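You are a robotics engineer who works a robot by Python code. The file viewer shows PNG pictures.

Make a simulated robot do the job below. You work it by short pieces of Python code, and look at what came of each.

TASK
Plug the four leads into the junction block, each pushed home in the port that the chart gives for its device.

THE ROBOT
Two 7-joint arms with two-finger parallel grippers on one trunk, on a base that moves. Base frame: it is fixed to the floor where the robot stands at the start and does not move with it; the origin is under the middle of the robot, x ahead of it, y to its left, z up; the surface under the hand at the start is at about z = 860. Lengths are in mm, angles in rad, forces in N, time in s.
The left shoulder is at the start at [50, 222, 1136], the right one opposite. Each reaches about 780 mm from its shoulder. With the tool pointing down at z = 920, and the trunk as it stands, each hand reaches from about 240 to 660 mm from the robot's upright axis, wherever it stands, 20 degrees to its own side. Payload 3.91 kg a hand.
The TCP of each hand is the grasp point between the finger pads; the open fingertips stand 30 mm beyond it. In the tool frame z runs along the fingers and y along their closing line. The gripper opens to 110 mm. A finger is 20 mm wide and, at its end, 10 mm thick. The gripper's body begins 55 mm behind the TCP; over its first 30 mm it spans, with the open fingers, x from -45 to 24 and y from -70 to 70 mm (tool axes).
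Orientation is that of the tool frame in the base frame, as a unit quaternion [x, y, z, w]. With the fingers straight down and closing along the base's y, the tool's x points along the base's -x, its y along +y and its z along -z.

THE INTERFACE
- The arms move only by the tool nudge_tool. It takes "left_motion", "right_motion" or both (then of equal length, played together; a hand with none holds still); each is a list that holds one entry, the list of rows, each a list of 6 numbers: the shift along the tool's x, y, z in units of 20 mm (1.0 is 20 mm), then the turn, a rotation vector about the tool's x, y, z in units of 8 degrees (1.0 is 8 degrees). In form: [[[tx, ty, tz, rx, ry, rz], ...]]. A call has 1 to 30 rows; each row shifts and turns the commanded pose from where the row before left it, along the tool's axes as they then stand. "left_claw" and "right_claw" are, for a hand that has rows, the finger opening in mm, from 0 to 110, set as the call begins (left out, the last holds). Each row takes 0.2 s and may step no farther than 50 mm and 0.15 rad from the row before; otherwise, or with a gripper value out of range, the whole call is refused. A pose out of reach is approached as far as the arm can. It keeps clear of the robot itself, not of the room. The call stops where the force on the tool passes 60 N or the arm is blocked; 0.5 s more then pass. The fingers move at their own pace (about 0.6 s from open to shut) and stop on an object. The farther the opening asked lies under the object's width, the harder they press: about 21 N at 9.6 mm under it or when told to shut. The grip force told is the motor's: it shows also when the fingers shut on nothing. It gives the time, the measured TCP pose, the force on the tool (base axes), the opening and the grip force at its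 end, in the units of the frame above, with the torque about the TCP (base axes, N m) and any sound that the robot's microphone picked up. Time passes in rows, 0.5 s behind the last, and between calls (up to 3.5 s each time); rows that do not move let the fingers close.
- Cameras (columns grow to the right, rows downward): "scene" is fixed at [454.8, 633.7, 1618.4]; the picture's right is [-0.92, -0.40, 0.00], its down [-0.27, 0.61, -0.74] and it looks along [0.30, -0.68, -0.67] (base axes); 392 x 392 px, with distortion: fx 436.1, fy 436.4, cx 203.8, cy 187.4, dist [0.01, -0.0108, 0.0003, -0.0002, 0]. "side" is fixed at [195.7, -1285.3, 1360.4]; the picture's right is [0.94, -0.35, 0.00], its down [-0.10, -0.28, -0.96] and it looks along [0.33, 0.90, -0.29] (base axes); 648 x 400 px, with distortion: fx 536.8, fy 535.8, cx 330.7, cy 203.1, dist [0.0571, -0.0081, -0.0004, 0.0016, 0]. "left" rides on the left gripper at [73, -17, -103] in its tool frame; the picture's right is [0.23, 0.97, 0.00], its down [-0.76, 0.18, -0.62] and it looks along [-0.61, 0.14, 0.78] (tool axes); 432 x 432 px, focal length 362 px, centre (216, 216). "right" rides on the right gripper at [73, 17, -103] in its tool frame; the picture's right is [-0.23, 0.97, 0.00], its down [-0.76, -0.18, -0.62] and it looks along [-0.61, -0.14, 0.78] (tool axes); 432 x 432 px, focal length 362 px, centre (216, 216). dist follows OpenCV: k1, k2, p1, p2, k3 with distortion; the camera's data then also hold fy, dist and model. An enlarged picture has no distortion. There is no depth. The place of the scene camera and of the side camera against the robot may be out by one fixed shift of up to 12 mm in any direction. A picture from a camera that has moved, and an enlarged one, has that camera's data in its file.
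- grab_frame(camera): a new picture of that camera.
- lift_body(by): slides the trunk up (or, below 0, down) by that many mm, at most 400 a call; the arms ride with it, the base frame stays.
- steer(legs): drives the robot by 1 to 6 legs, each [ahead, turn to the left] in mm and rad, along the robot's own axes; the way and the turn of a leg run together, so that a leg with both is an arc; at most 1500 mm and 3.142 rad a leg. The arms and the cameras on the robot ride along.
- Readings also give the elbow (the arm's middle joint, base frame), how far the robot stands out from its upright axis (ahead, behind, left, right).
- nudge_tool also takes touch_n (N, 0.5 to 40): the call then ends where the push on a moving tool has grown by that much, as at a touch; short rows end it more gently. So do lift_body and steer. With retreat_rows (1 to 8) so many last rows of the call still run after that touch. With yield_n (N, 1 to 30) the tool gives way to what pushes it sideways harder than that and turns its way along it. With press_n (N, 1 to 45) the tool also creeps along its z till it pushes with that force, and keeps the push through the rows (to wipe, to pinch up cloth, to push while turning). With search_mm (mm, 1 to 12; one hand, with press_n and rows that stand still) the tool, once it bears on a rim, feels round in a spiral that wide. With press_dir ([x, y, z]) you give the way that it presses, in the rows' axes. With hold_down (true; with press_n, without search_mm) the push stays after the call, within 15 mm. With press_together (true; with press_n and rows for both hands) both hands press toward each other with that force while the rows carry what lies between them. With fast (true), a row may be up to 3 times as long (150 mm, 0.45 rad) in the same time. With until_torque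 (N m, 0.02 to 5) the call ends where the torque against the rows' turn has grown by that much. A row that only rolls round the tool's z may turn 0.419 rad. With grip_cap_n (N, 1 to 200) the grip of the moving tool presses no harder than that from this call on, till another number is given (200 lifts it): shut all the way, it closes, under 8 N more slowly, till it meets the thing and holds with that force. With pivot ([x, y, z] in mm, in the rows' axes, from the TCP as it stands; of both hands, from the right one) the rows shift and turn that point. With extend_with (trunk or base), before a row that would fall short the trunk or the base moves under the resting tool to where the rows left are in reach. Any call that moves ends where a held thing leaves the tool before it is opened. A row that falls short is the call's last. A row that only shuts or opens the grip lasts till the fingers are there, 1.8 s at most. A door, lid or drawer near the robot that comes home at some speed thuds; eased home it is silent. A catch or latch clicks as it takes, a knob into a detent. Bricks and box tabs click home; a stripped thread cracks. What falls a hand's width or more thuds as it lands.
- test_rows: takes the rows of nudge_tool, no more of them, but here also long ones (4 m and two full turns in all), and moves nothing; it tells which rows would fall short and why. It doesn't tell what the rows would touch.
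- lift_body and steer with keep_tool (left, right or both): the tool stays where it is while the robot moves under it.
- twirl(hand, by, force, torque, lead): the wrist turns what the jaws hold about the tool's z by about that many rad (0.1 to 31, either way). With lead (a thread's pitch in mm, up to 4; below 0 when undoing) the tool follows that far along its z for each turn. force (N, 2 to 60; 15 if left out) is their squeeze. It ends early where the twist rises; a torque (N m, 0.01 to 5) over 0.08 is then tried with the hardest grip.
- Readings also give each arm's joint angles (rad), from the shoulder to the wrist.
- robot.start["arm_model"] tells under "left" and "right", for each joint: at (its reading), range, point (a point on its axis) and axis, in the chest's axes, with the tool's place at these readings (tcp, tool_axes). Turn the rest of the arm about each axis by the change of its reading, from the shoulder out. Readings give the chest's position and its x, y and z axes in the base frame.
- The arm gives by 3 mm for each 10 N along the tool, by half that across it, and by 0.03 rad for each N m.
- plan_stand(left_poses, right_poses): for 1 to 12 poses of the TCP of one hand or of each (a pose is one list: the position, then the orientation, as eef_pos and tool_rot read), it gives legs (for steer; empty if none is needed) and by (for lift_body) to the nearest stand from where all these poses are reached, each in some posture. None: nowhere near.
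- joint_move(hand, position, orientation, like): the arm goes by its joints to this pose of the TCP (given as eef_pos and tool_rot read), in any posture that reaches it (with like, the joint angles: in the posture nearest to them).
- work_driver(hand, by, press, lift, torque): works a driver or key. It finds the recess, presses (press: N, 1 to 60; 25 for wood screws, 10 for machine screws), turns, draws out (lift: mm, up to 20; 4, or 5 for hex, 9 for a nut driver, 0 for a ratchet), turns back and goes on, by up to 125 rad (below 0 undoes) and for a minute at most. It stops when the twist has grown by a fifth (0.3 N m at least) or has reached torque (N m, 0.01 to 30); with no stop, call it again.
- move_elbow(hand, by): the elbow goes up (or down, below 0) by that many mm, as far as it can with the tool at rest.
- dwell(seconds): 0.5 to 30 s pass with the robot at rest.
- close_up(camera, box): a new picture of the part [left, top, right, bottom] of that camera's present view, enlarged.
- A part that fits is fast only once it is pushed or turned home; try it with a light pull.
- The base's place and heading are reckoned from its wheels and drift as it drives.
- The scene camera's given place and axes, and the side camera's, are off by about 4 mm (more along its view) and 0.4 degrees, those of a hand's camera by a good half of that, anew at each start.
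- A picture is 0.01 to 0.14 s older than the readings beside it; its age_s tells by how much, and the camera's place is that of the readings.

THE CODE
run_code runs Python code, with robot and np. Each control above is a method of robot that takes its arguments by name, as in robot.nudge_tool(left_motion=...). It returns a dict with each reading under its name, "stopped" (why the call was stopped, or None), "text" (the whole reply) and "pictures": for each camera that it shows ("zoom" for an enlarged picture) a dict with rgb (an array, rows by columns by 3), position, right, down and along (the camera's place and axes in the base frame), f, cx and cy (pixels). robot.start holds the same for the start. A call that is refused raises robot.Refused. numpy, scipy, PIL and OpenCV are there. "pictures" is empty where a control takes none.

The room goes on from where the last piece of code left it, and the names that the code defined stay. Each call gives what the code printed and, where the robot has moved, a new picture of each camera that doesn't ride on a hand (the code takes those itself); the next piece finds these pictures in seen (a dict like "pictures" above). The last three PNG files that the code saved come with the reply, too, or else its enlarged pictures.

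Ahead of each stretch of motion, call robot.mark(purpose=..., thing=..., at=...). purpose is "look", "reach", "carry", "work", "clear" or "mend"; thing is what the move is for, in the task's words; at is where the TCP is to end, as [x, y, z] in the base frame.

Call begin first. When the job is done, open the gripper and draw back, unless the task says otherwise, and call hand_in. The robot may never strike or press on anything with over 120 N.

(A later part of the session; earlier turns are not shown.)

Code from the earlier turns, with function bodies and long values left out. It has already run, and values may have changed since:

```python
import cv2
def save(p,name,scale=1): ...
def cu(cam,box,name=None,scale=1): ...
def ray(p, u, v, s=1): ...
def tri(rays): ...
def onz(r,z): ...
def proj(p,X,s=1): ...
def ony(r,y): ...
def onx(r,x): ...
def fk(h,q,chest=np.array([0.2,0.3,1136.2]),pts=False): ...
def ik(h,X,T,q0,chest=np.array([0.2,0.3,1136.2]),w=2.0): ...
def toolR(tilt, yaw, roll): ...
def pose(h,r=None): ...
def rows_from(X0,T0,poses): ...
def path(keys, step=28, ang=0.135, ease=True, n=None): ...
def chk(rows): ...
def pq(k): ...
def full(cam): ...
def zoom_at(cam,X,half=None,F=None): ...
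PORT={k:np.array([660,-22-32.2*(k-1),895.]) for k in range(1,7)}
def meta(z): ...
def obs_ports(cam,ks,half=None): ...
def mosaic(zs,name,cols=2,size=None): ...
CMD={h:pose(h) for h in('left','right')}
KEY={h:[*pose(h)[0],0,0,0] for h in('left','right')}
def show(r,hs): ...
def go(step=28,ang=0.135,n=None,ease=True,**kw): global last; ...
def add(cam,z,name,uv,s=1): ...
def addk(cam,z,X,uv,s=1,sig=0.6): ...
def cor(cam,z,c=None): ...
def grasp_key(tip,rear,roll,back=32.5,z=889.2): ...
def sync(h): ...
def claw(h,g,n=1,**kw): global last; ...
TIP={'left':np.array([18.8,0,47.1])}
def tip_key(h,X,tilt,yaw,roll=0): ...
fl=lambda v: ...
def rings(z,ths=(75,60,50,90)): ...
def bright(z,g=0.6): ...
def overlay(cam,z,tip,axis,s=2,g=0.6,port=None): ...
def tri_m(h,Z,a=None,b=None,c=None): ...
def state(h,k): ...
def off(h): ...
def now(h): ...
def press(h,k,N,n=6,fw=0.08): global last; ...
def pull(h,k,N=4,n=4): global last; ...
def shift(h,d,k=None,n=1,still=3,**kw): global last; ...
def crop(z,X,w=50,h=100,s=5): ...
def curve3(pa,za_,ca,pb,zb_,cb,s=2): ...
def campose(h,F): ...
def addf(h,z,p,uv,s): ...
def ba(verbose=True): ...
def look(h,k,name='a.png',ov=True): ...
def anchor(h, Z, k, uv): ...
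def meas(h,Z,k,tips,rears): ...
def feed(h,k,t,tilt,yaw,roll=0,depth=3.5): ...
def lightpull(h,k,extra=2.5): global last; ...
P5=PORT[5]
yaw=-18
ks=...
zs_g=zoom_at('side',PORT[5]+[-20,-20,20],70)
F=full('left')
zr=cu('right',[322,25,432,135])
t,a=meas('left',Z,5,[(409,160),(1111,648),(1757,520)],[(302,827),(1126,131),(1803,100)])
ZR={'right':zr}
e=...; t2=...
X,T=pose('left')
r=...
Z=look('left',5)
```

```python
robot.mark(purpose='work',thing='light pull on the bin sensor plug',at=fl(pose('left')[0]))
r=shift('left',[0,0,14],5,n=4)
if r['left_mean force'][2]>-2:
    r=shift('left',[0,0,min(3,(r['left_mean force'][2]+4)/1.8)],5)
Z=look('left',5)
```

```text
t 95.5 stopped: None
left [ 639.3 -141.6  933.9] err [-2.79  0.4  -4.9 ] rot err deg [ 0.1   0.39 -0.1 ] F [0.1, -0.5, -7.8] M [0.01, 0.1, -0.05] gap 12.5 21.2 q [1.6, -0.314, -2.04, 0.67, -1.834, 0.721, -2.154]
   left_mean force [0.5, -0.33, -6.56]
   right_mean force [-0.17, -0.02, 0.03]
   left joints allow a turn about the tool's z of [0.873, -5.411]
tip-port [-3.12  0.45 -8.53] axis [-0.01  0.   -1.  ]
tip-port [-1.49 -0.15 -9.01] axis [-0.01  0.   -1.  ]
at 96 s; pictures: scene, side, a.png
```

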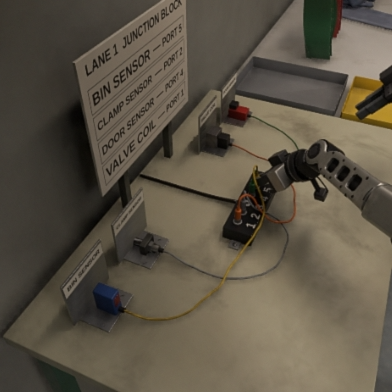

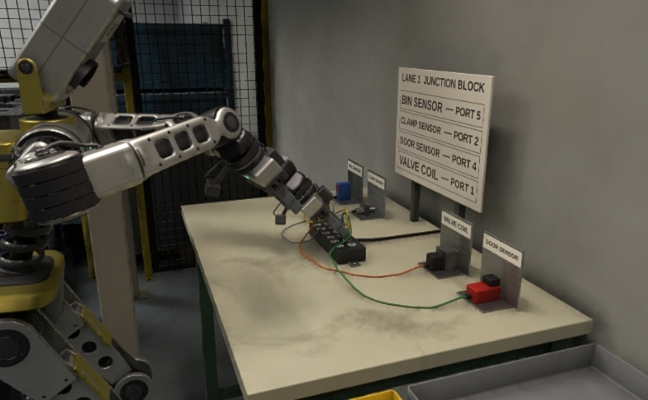

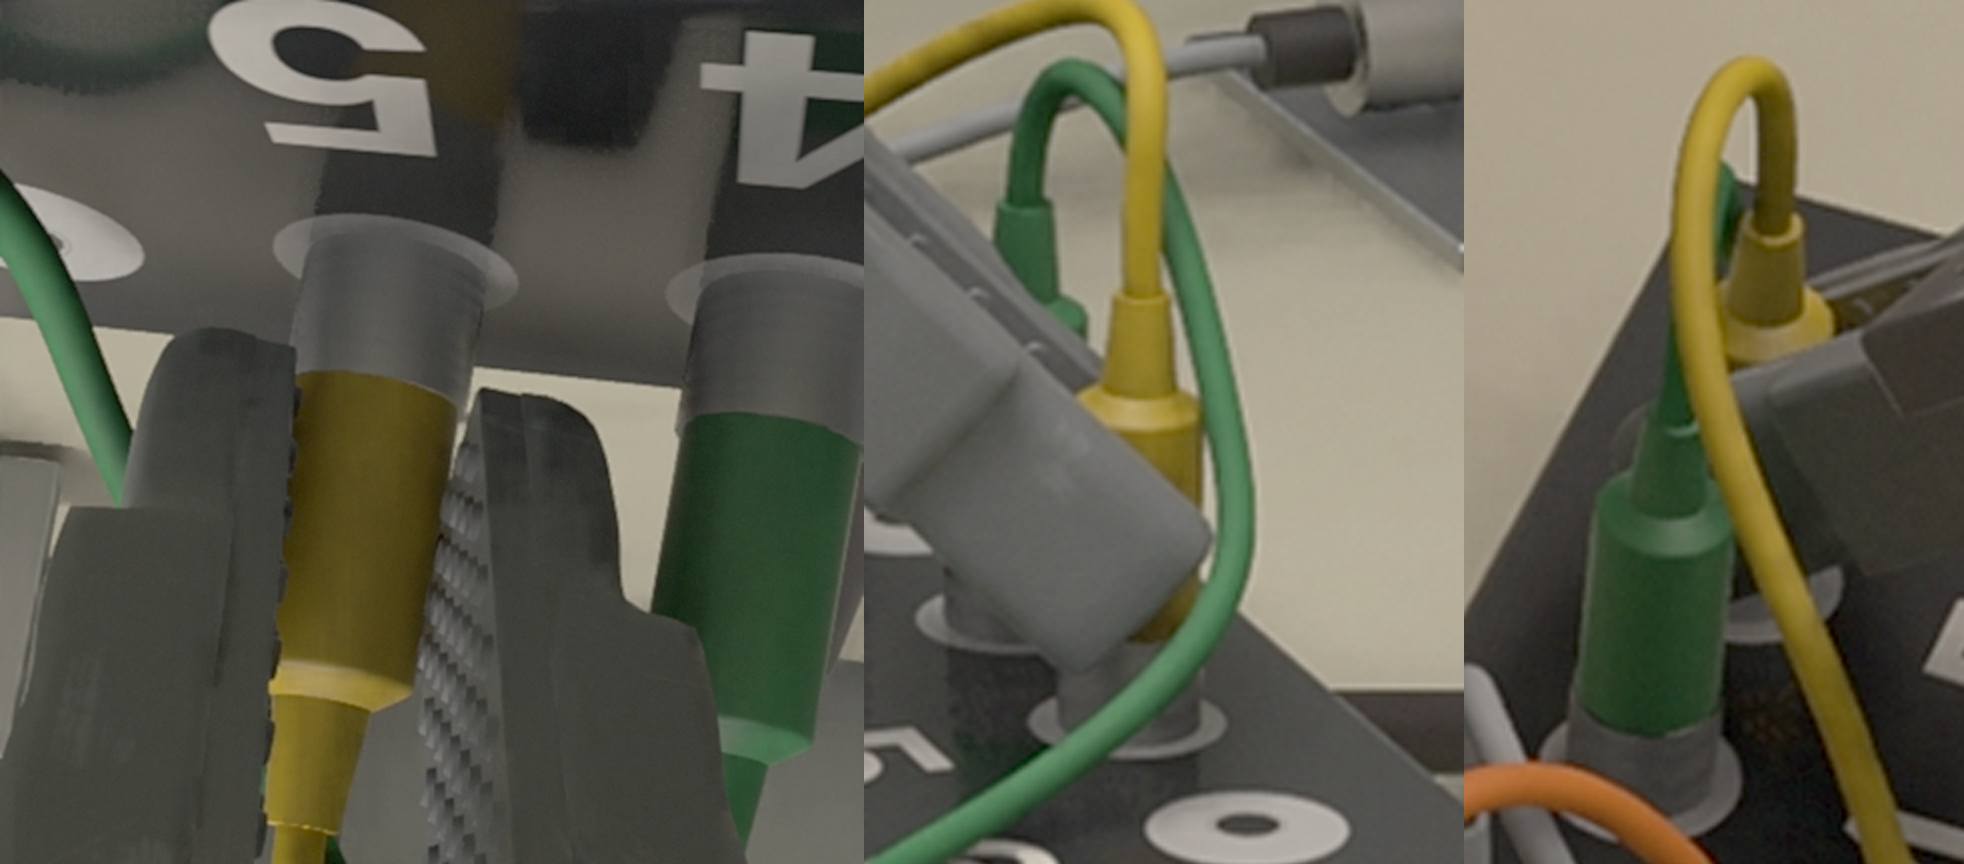

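```python
robot.mark(purpose='clear',thing='plug of the bin sensor lead',at=[500,-70,1030])
r=shift('left',[0,0,-3.5],None,still=0)
r=claw('left',19.5)
X,T=pose('left'); CMD['left']=(X,toolR(45.9,yaw,0)); KEY['left']=[*X,45.9,yaw,0]
p1=X-T[:,2]*35; p2=X-T[:,2]*85
r=go(left=[[*p1,45.9,yaw,0],[*p2,45,-15,0],[500,-70,1030,38,-4,0]],step=20)
F=full('left'); save(bright(cu('left',[90,0,350,170]))[::-1,::-1],'a.png',3)
zs_g=zoom_at('side',PORT[3]+[0,0,25]); save(bright(zs_g),'b.png',2.5)
zc_g=zoom_at('scene',PORT[3]+[0,0,25],38); save(bright(zc_g),'c.png',2.5)
```

```text
t 95.9 stopped: None
left [ 639.2 -141.6  933.9] err [-2.89  0.4  -4.9 ] rot err deg [ 0.06  0.13 -0.1 ] F [-1.5, 1.0, -2.8] M [0.01, 0.16, 0.01] gap 12.5 21.5 q [1.599, -0.316, -2.042, 0.667, -1.838, 0.719, -2.154]
   left joints allow a turn about the tool's z of [0.873, -5.411]
t 96.6 stopped: None
left [ 641.5 -141.1  933.6] err [-0.59  0.9  -5.2 ] rot err deg [-0.02 -0.01 -0.26] F [-0.1, 0.3, 0.3] M [0.01, 0.04, 0.0] gap 20.0 0.0 q [1.595, -0.318, -2.042, 0.661, -1.838, 0.717, -2.155]
   left_mean force [-0.44, 0.42, -0.57]
   right_mean force [0.13, 0.28, 0.23]
   left joints allow a turn about the tool's z of [0.873, -5.411]
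left rows (11, np.float64(19.5), np.float64(0.047))
t 99.2 stopped: None
left [ 498.5  -70.8 1029. ] err [-1.5 -0.8 -1. ] rot err deg [-0.18  0.05 -0.06] F [-1.5, 0.4, 0.6] M [-0.04, -0.02, -0.01] gap 19.6 0.1 q [2.047, 0.007, -1.953, 1.588, -1.782, 1.154, -1.538]
   left joints allow a turn about the tool's z of [1.396, -5.061]
at 99 s; pictures: scene, side, a.png, b.png, c.png
```

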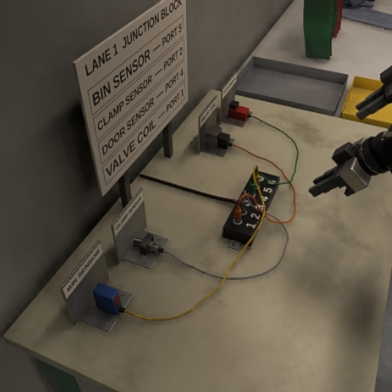

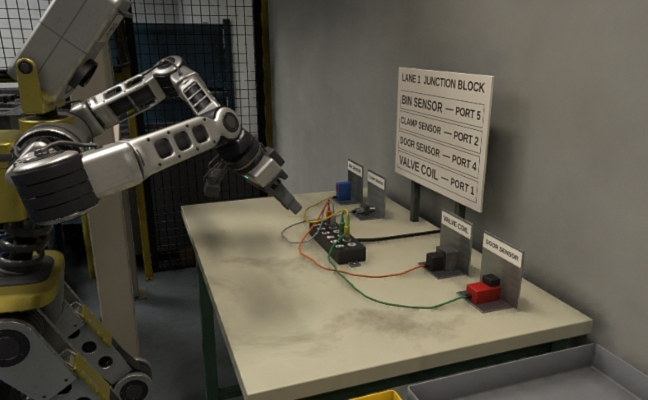

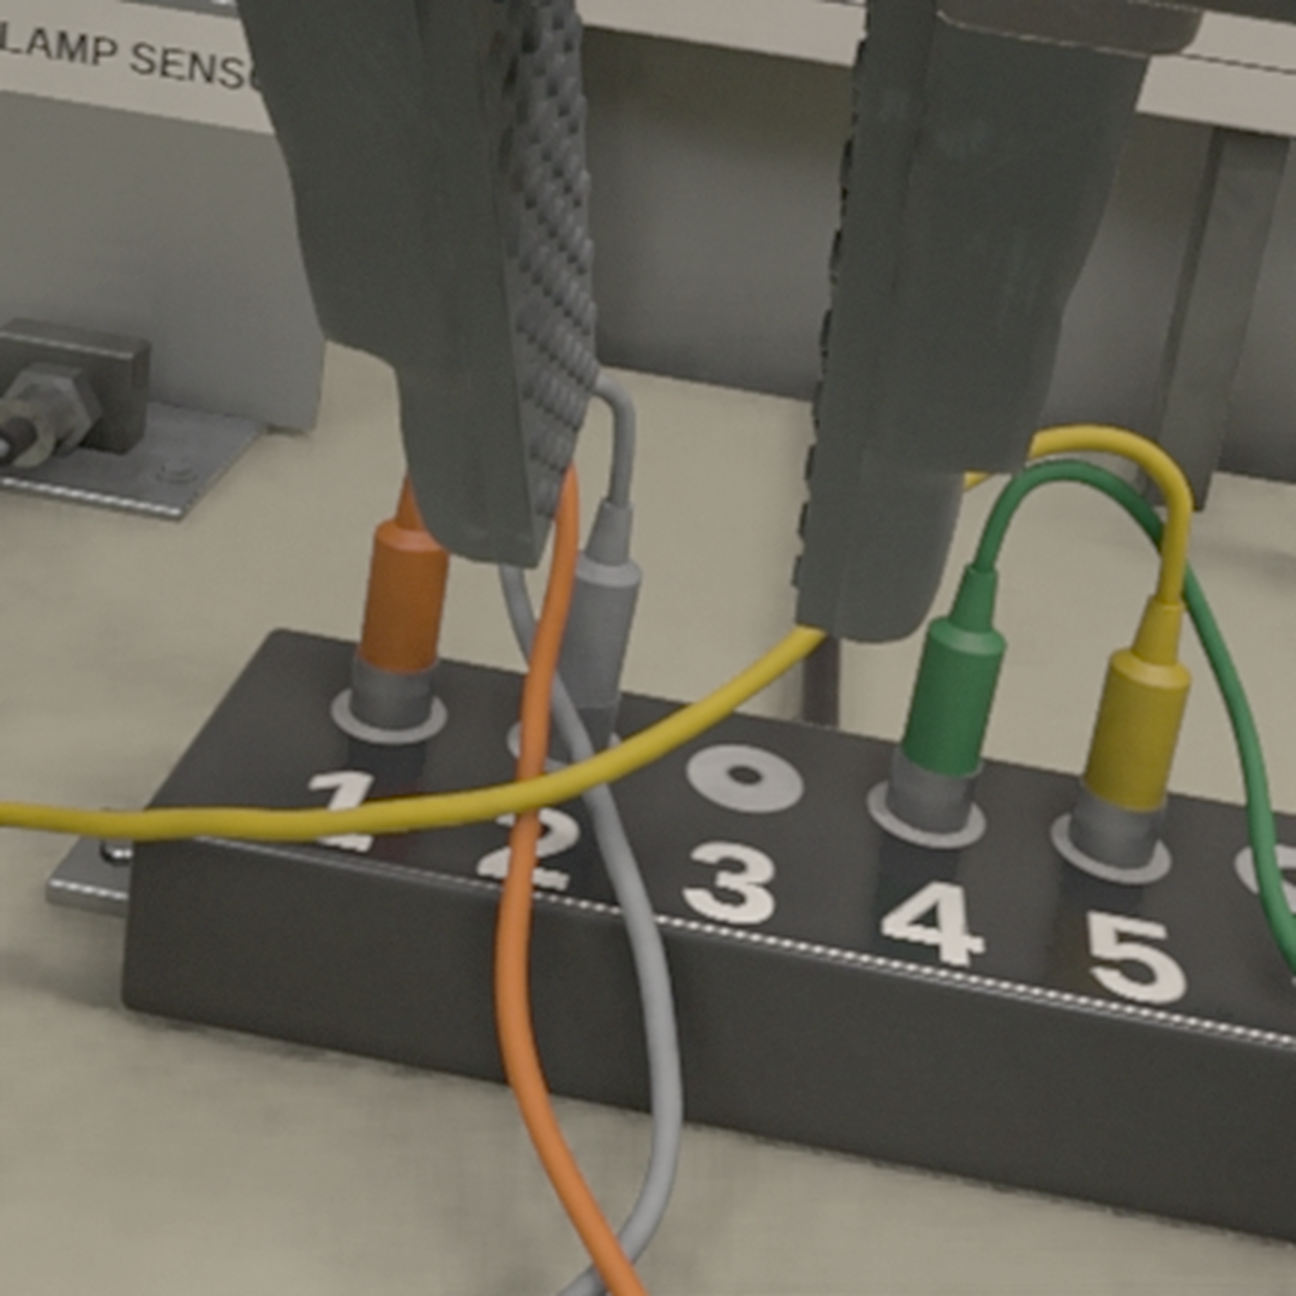

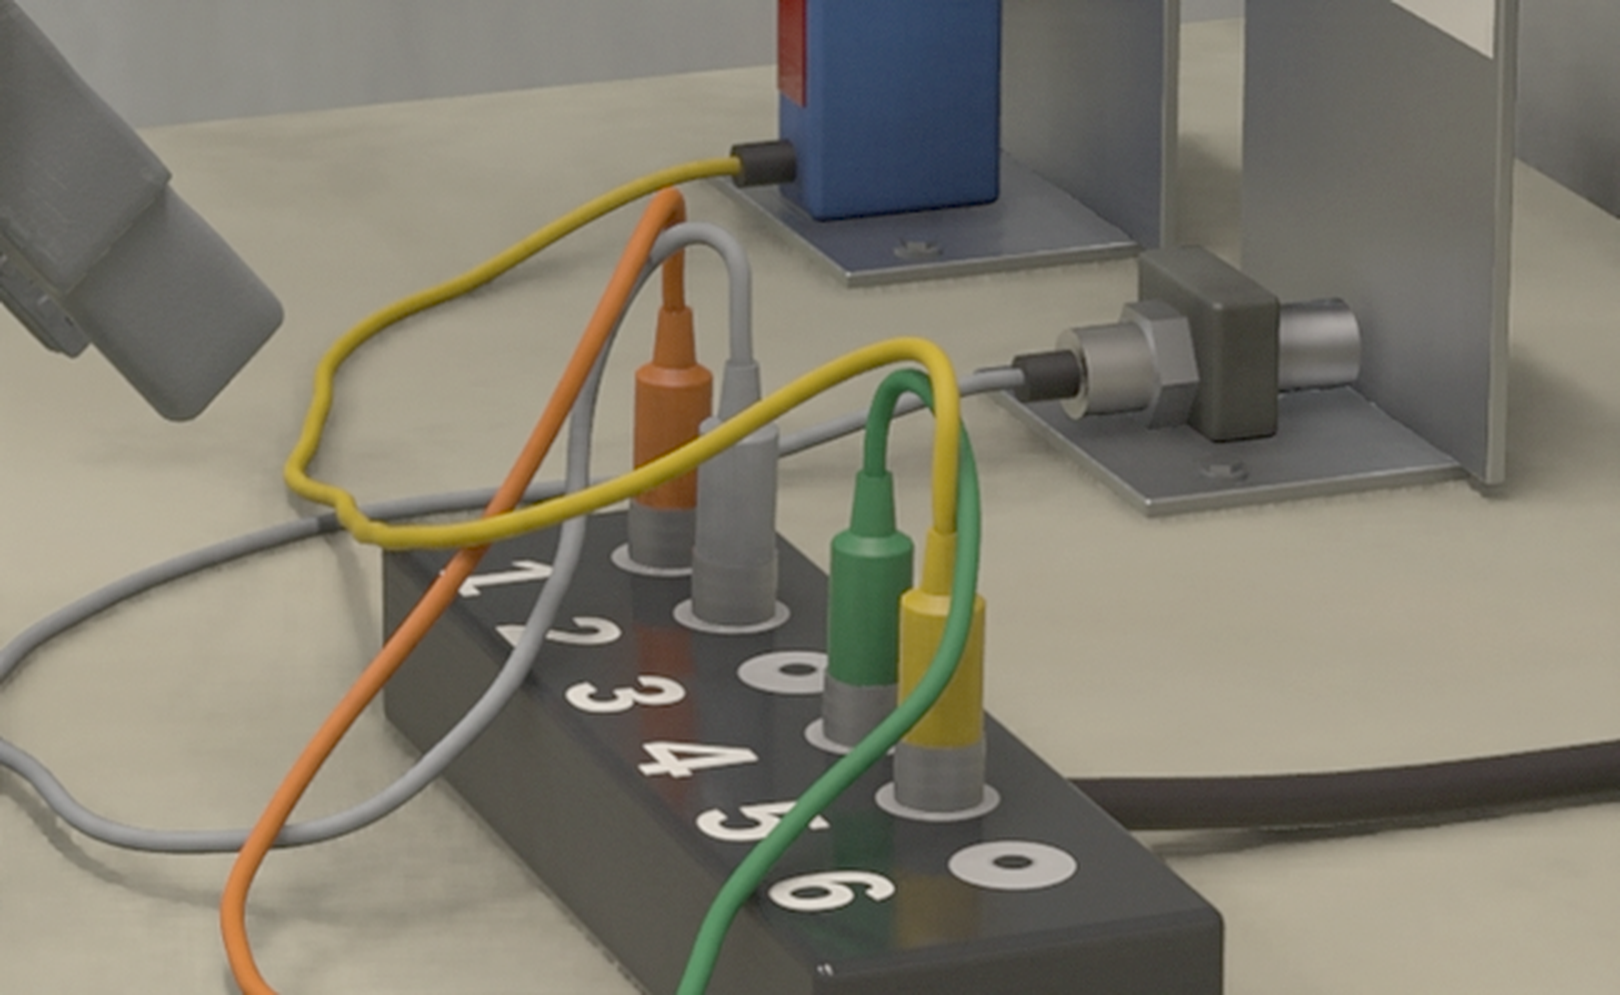

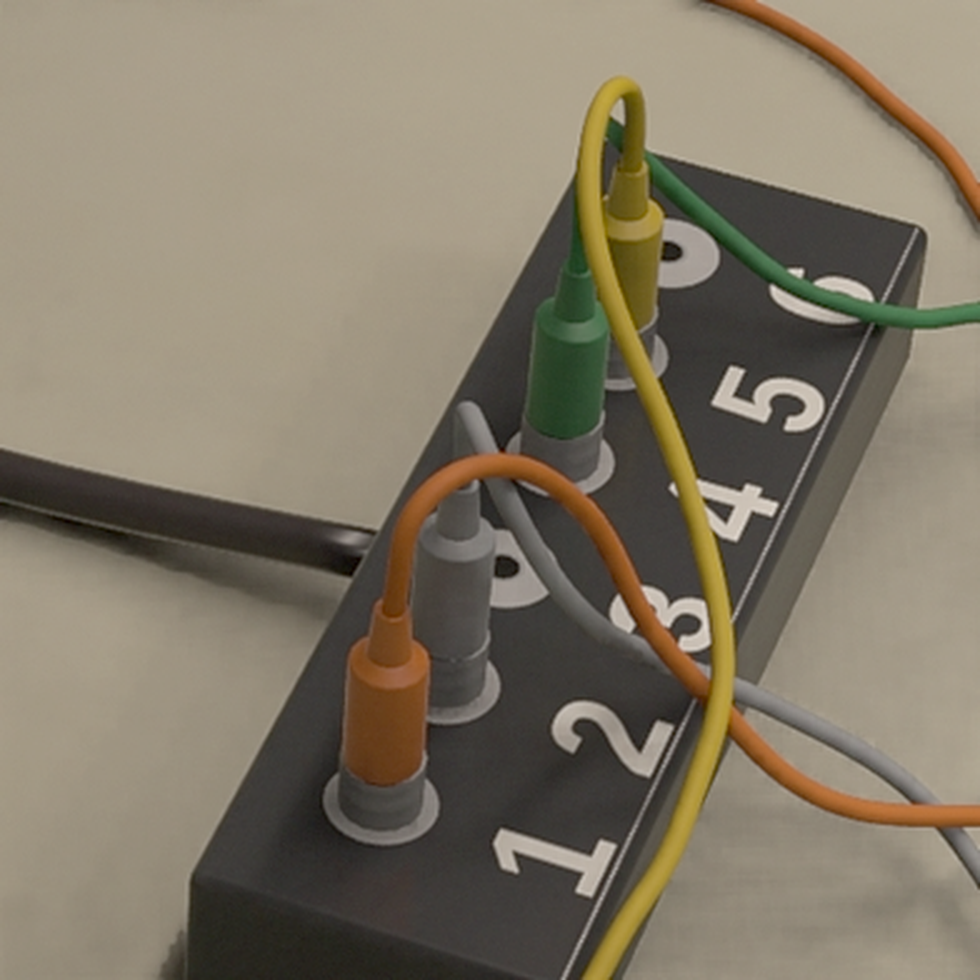

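```python
for n,k,a_,b_ in [('orange',1,(675,309),(394,610)),('grey',2,(741,364),(460,484)),('green',4,(876,474),(578,268)),('yellow',5,(945,533),(632,170))]:
    x,e=tri([ray(cor('side',zs_g),*a_,2.5),ray(cor('scene',zc_g),*b_,2.5)]); print(n,x-PORT[k],e)
ims=[]
for k in (1,2,4,5):
    z=zoom_at('side',PORT[k]+[0,0,25]); im=crop(z,PORT[k]+[0,0,22],36,72,6); u,v=proj(cor('side',z),PORT[k]+[0,0,22]).astype(int)
    for hgt in (0,11.4,46.2):
        p=proj(cor('side',z),PORT[k]+[0,0,hgt]); y=int((p[1]-(v-72)+0.5)*6); cv2.line(im,(0,y),(110,y),(255,0,255),1); cv2.line(im,(330,y),(431,y),(255,0,255),1)
    ims.append(im)
save(np.hstack(ims),'a.png')
```

```text
orange [ 0.97 -0.87 46.13] [0.1, 0.1]
grey [ 0.95 -2.51 46.21] [0.1, 0.1]
green [ 0.9  -1.41 45.92] [0.1, 0.1]
yellow [ 0.77 -0.08 45.52] [0.1, 0.1]
at 99 s; pictures: a.png
```

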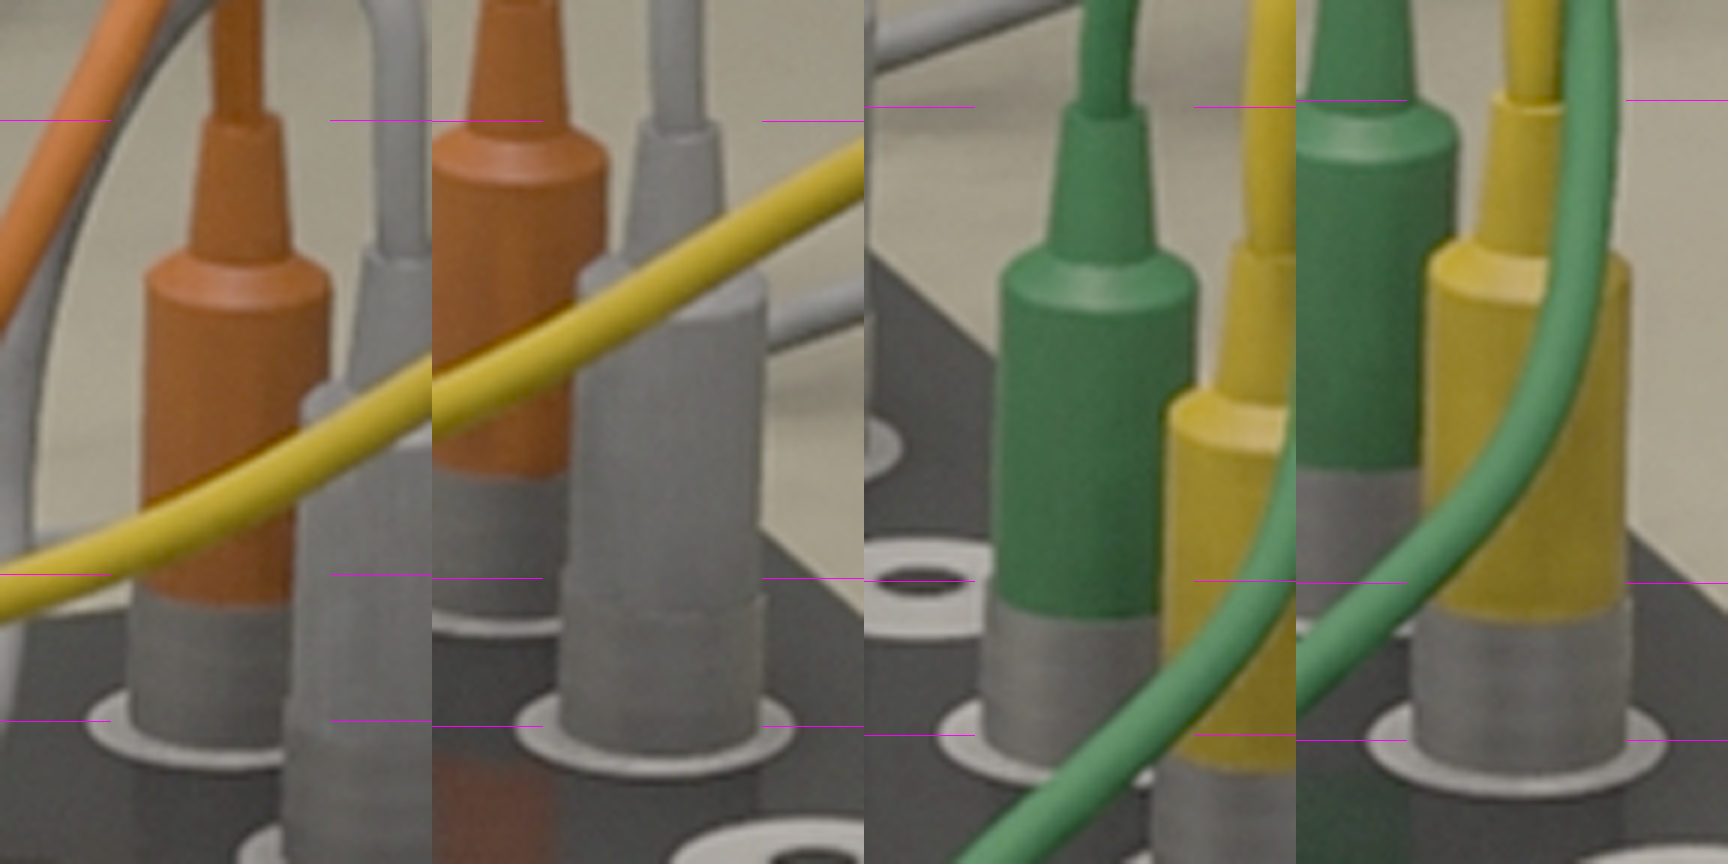

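```python
robot.mark(purpose='clear',thing='junction block',at=[455,10,1085])
r=go(left=[[455,10,1085,35,0,0]],right=[[445,-330,1090,38,8,0]],step=24,left_claw=110,right_claw=110)
save(bright(cu('left',[60,0,350,170]))[::-1,::-1],'a.png',2)
```

```text
left rows (6, np.float64(22.3), np.float64(0.018))
right rows (6, np.float64(5.2), np.float64(0.01))
t 100.9 stopped: None
left [ 453.4   10.2 1084. ] err [-1.6  0.2 -1. ] rot err deg [ 0.18 -0.17 -0.18] F [0.7, -1.1, -0.5] M [-0.02, 0.01, 0.04] gap 109.5 0.0 q [2.218, 0.272, -1.895, 1.883, -1.637, 1.262, -1.529]
right [ 444.3 -329.6 1092.3] err [-0.7  0.4  2.3] rot err deg [-0.24  0.21  0.05] F [-0.1, 0.5, -0.1] M [0.02, 0.0, 0.01] gap 109.4 0.1 q [2.398, 1.408, -2.075, 2.117, -1.662, 1.218, -2.548]
   left joints allow a turn about the tool's z of [1.396, -4.538]
   right joints allow a turn about the tool's z of [5.411, -0.349]
at 101 s; pictures: scene, side, a.png
```

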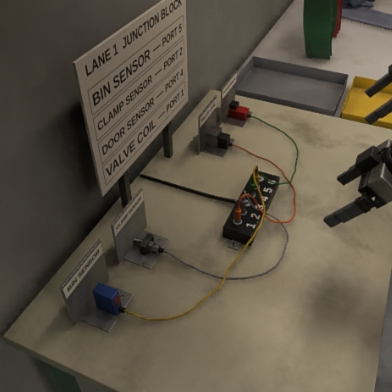

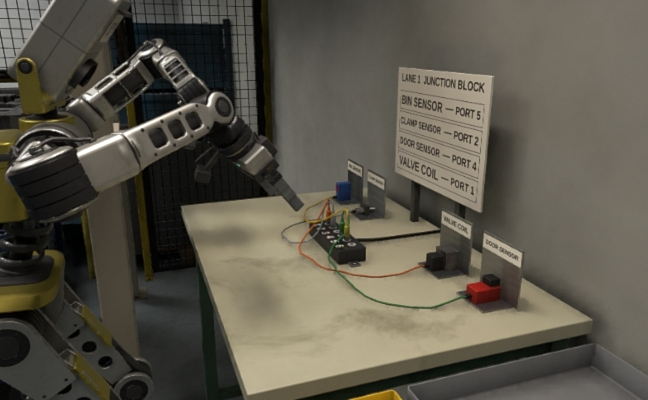

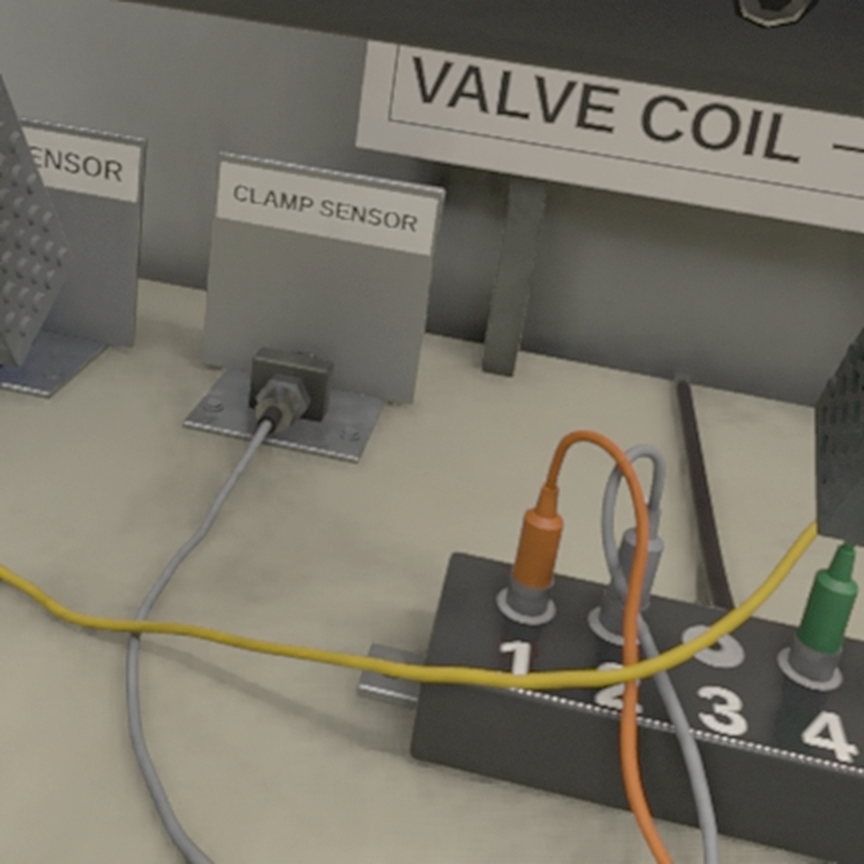

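Request:
hand_in()

```text
Handed in.
```

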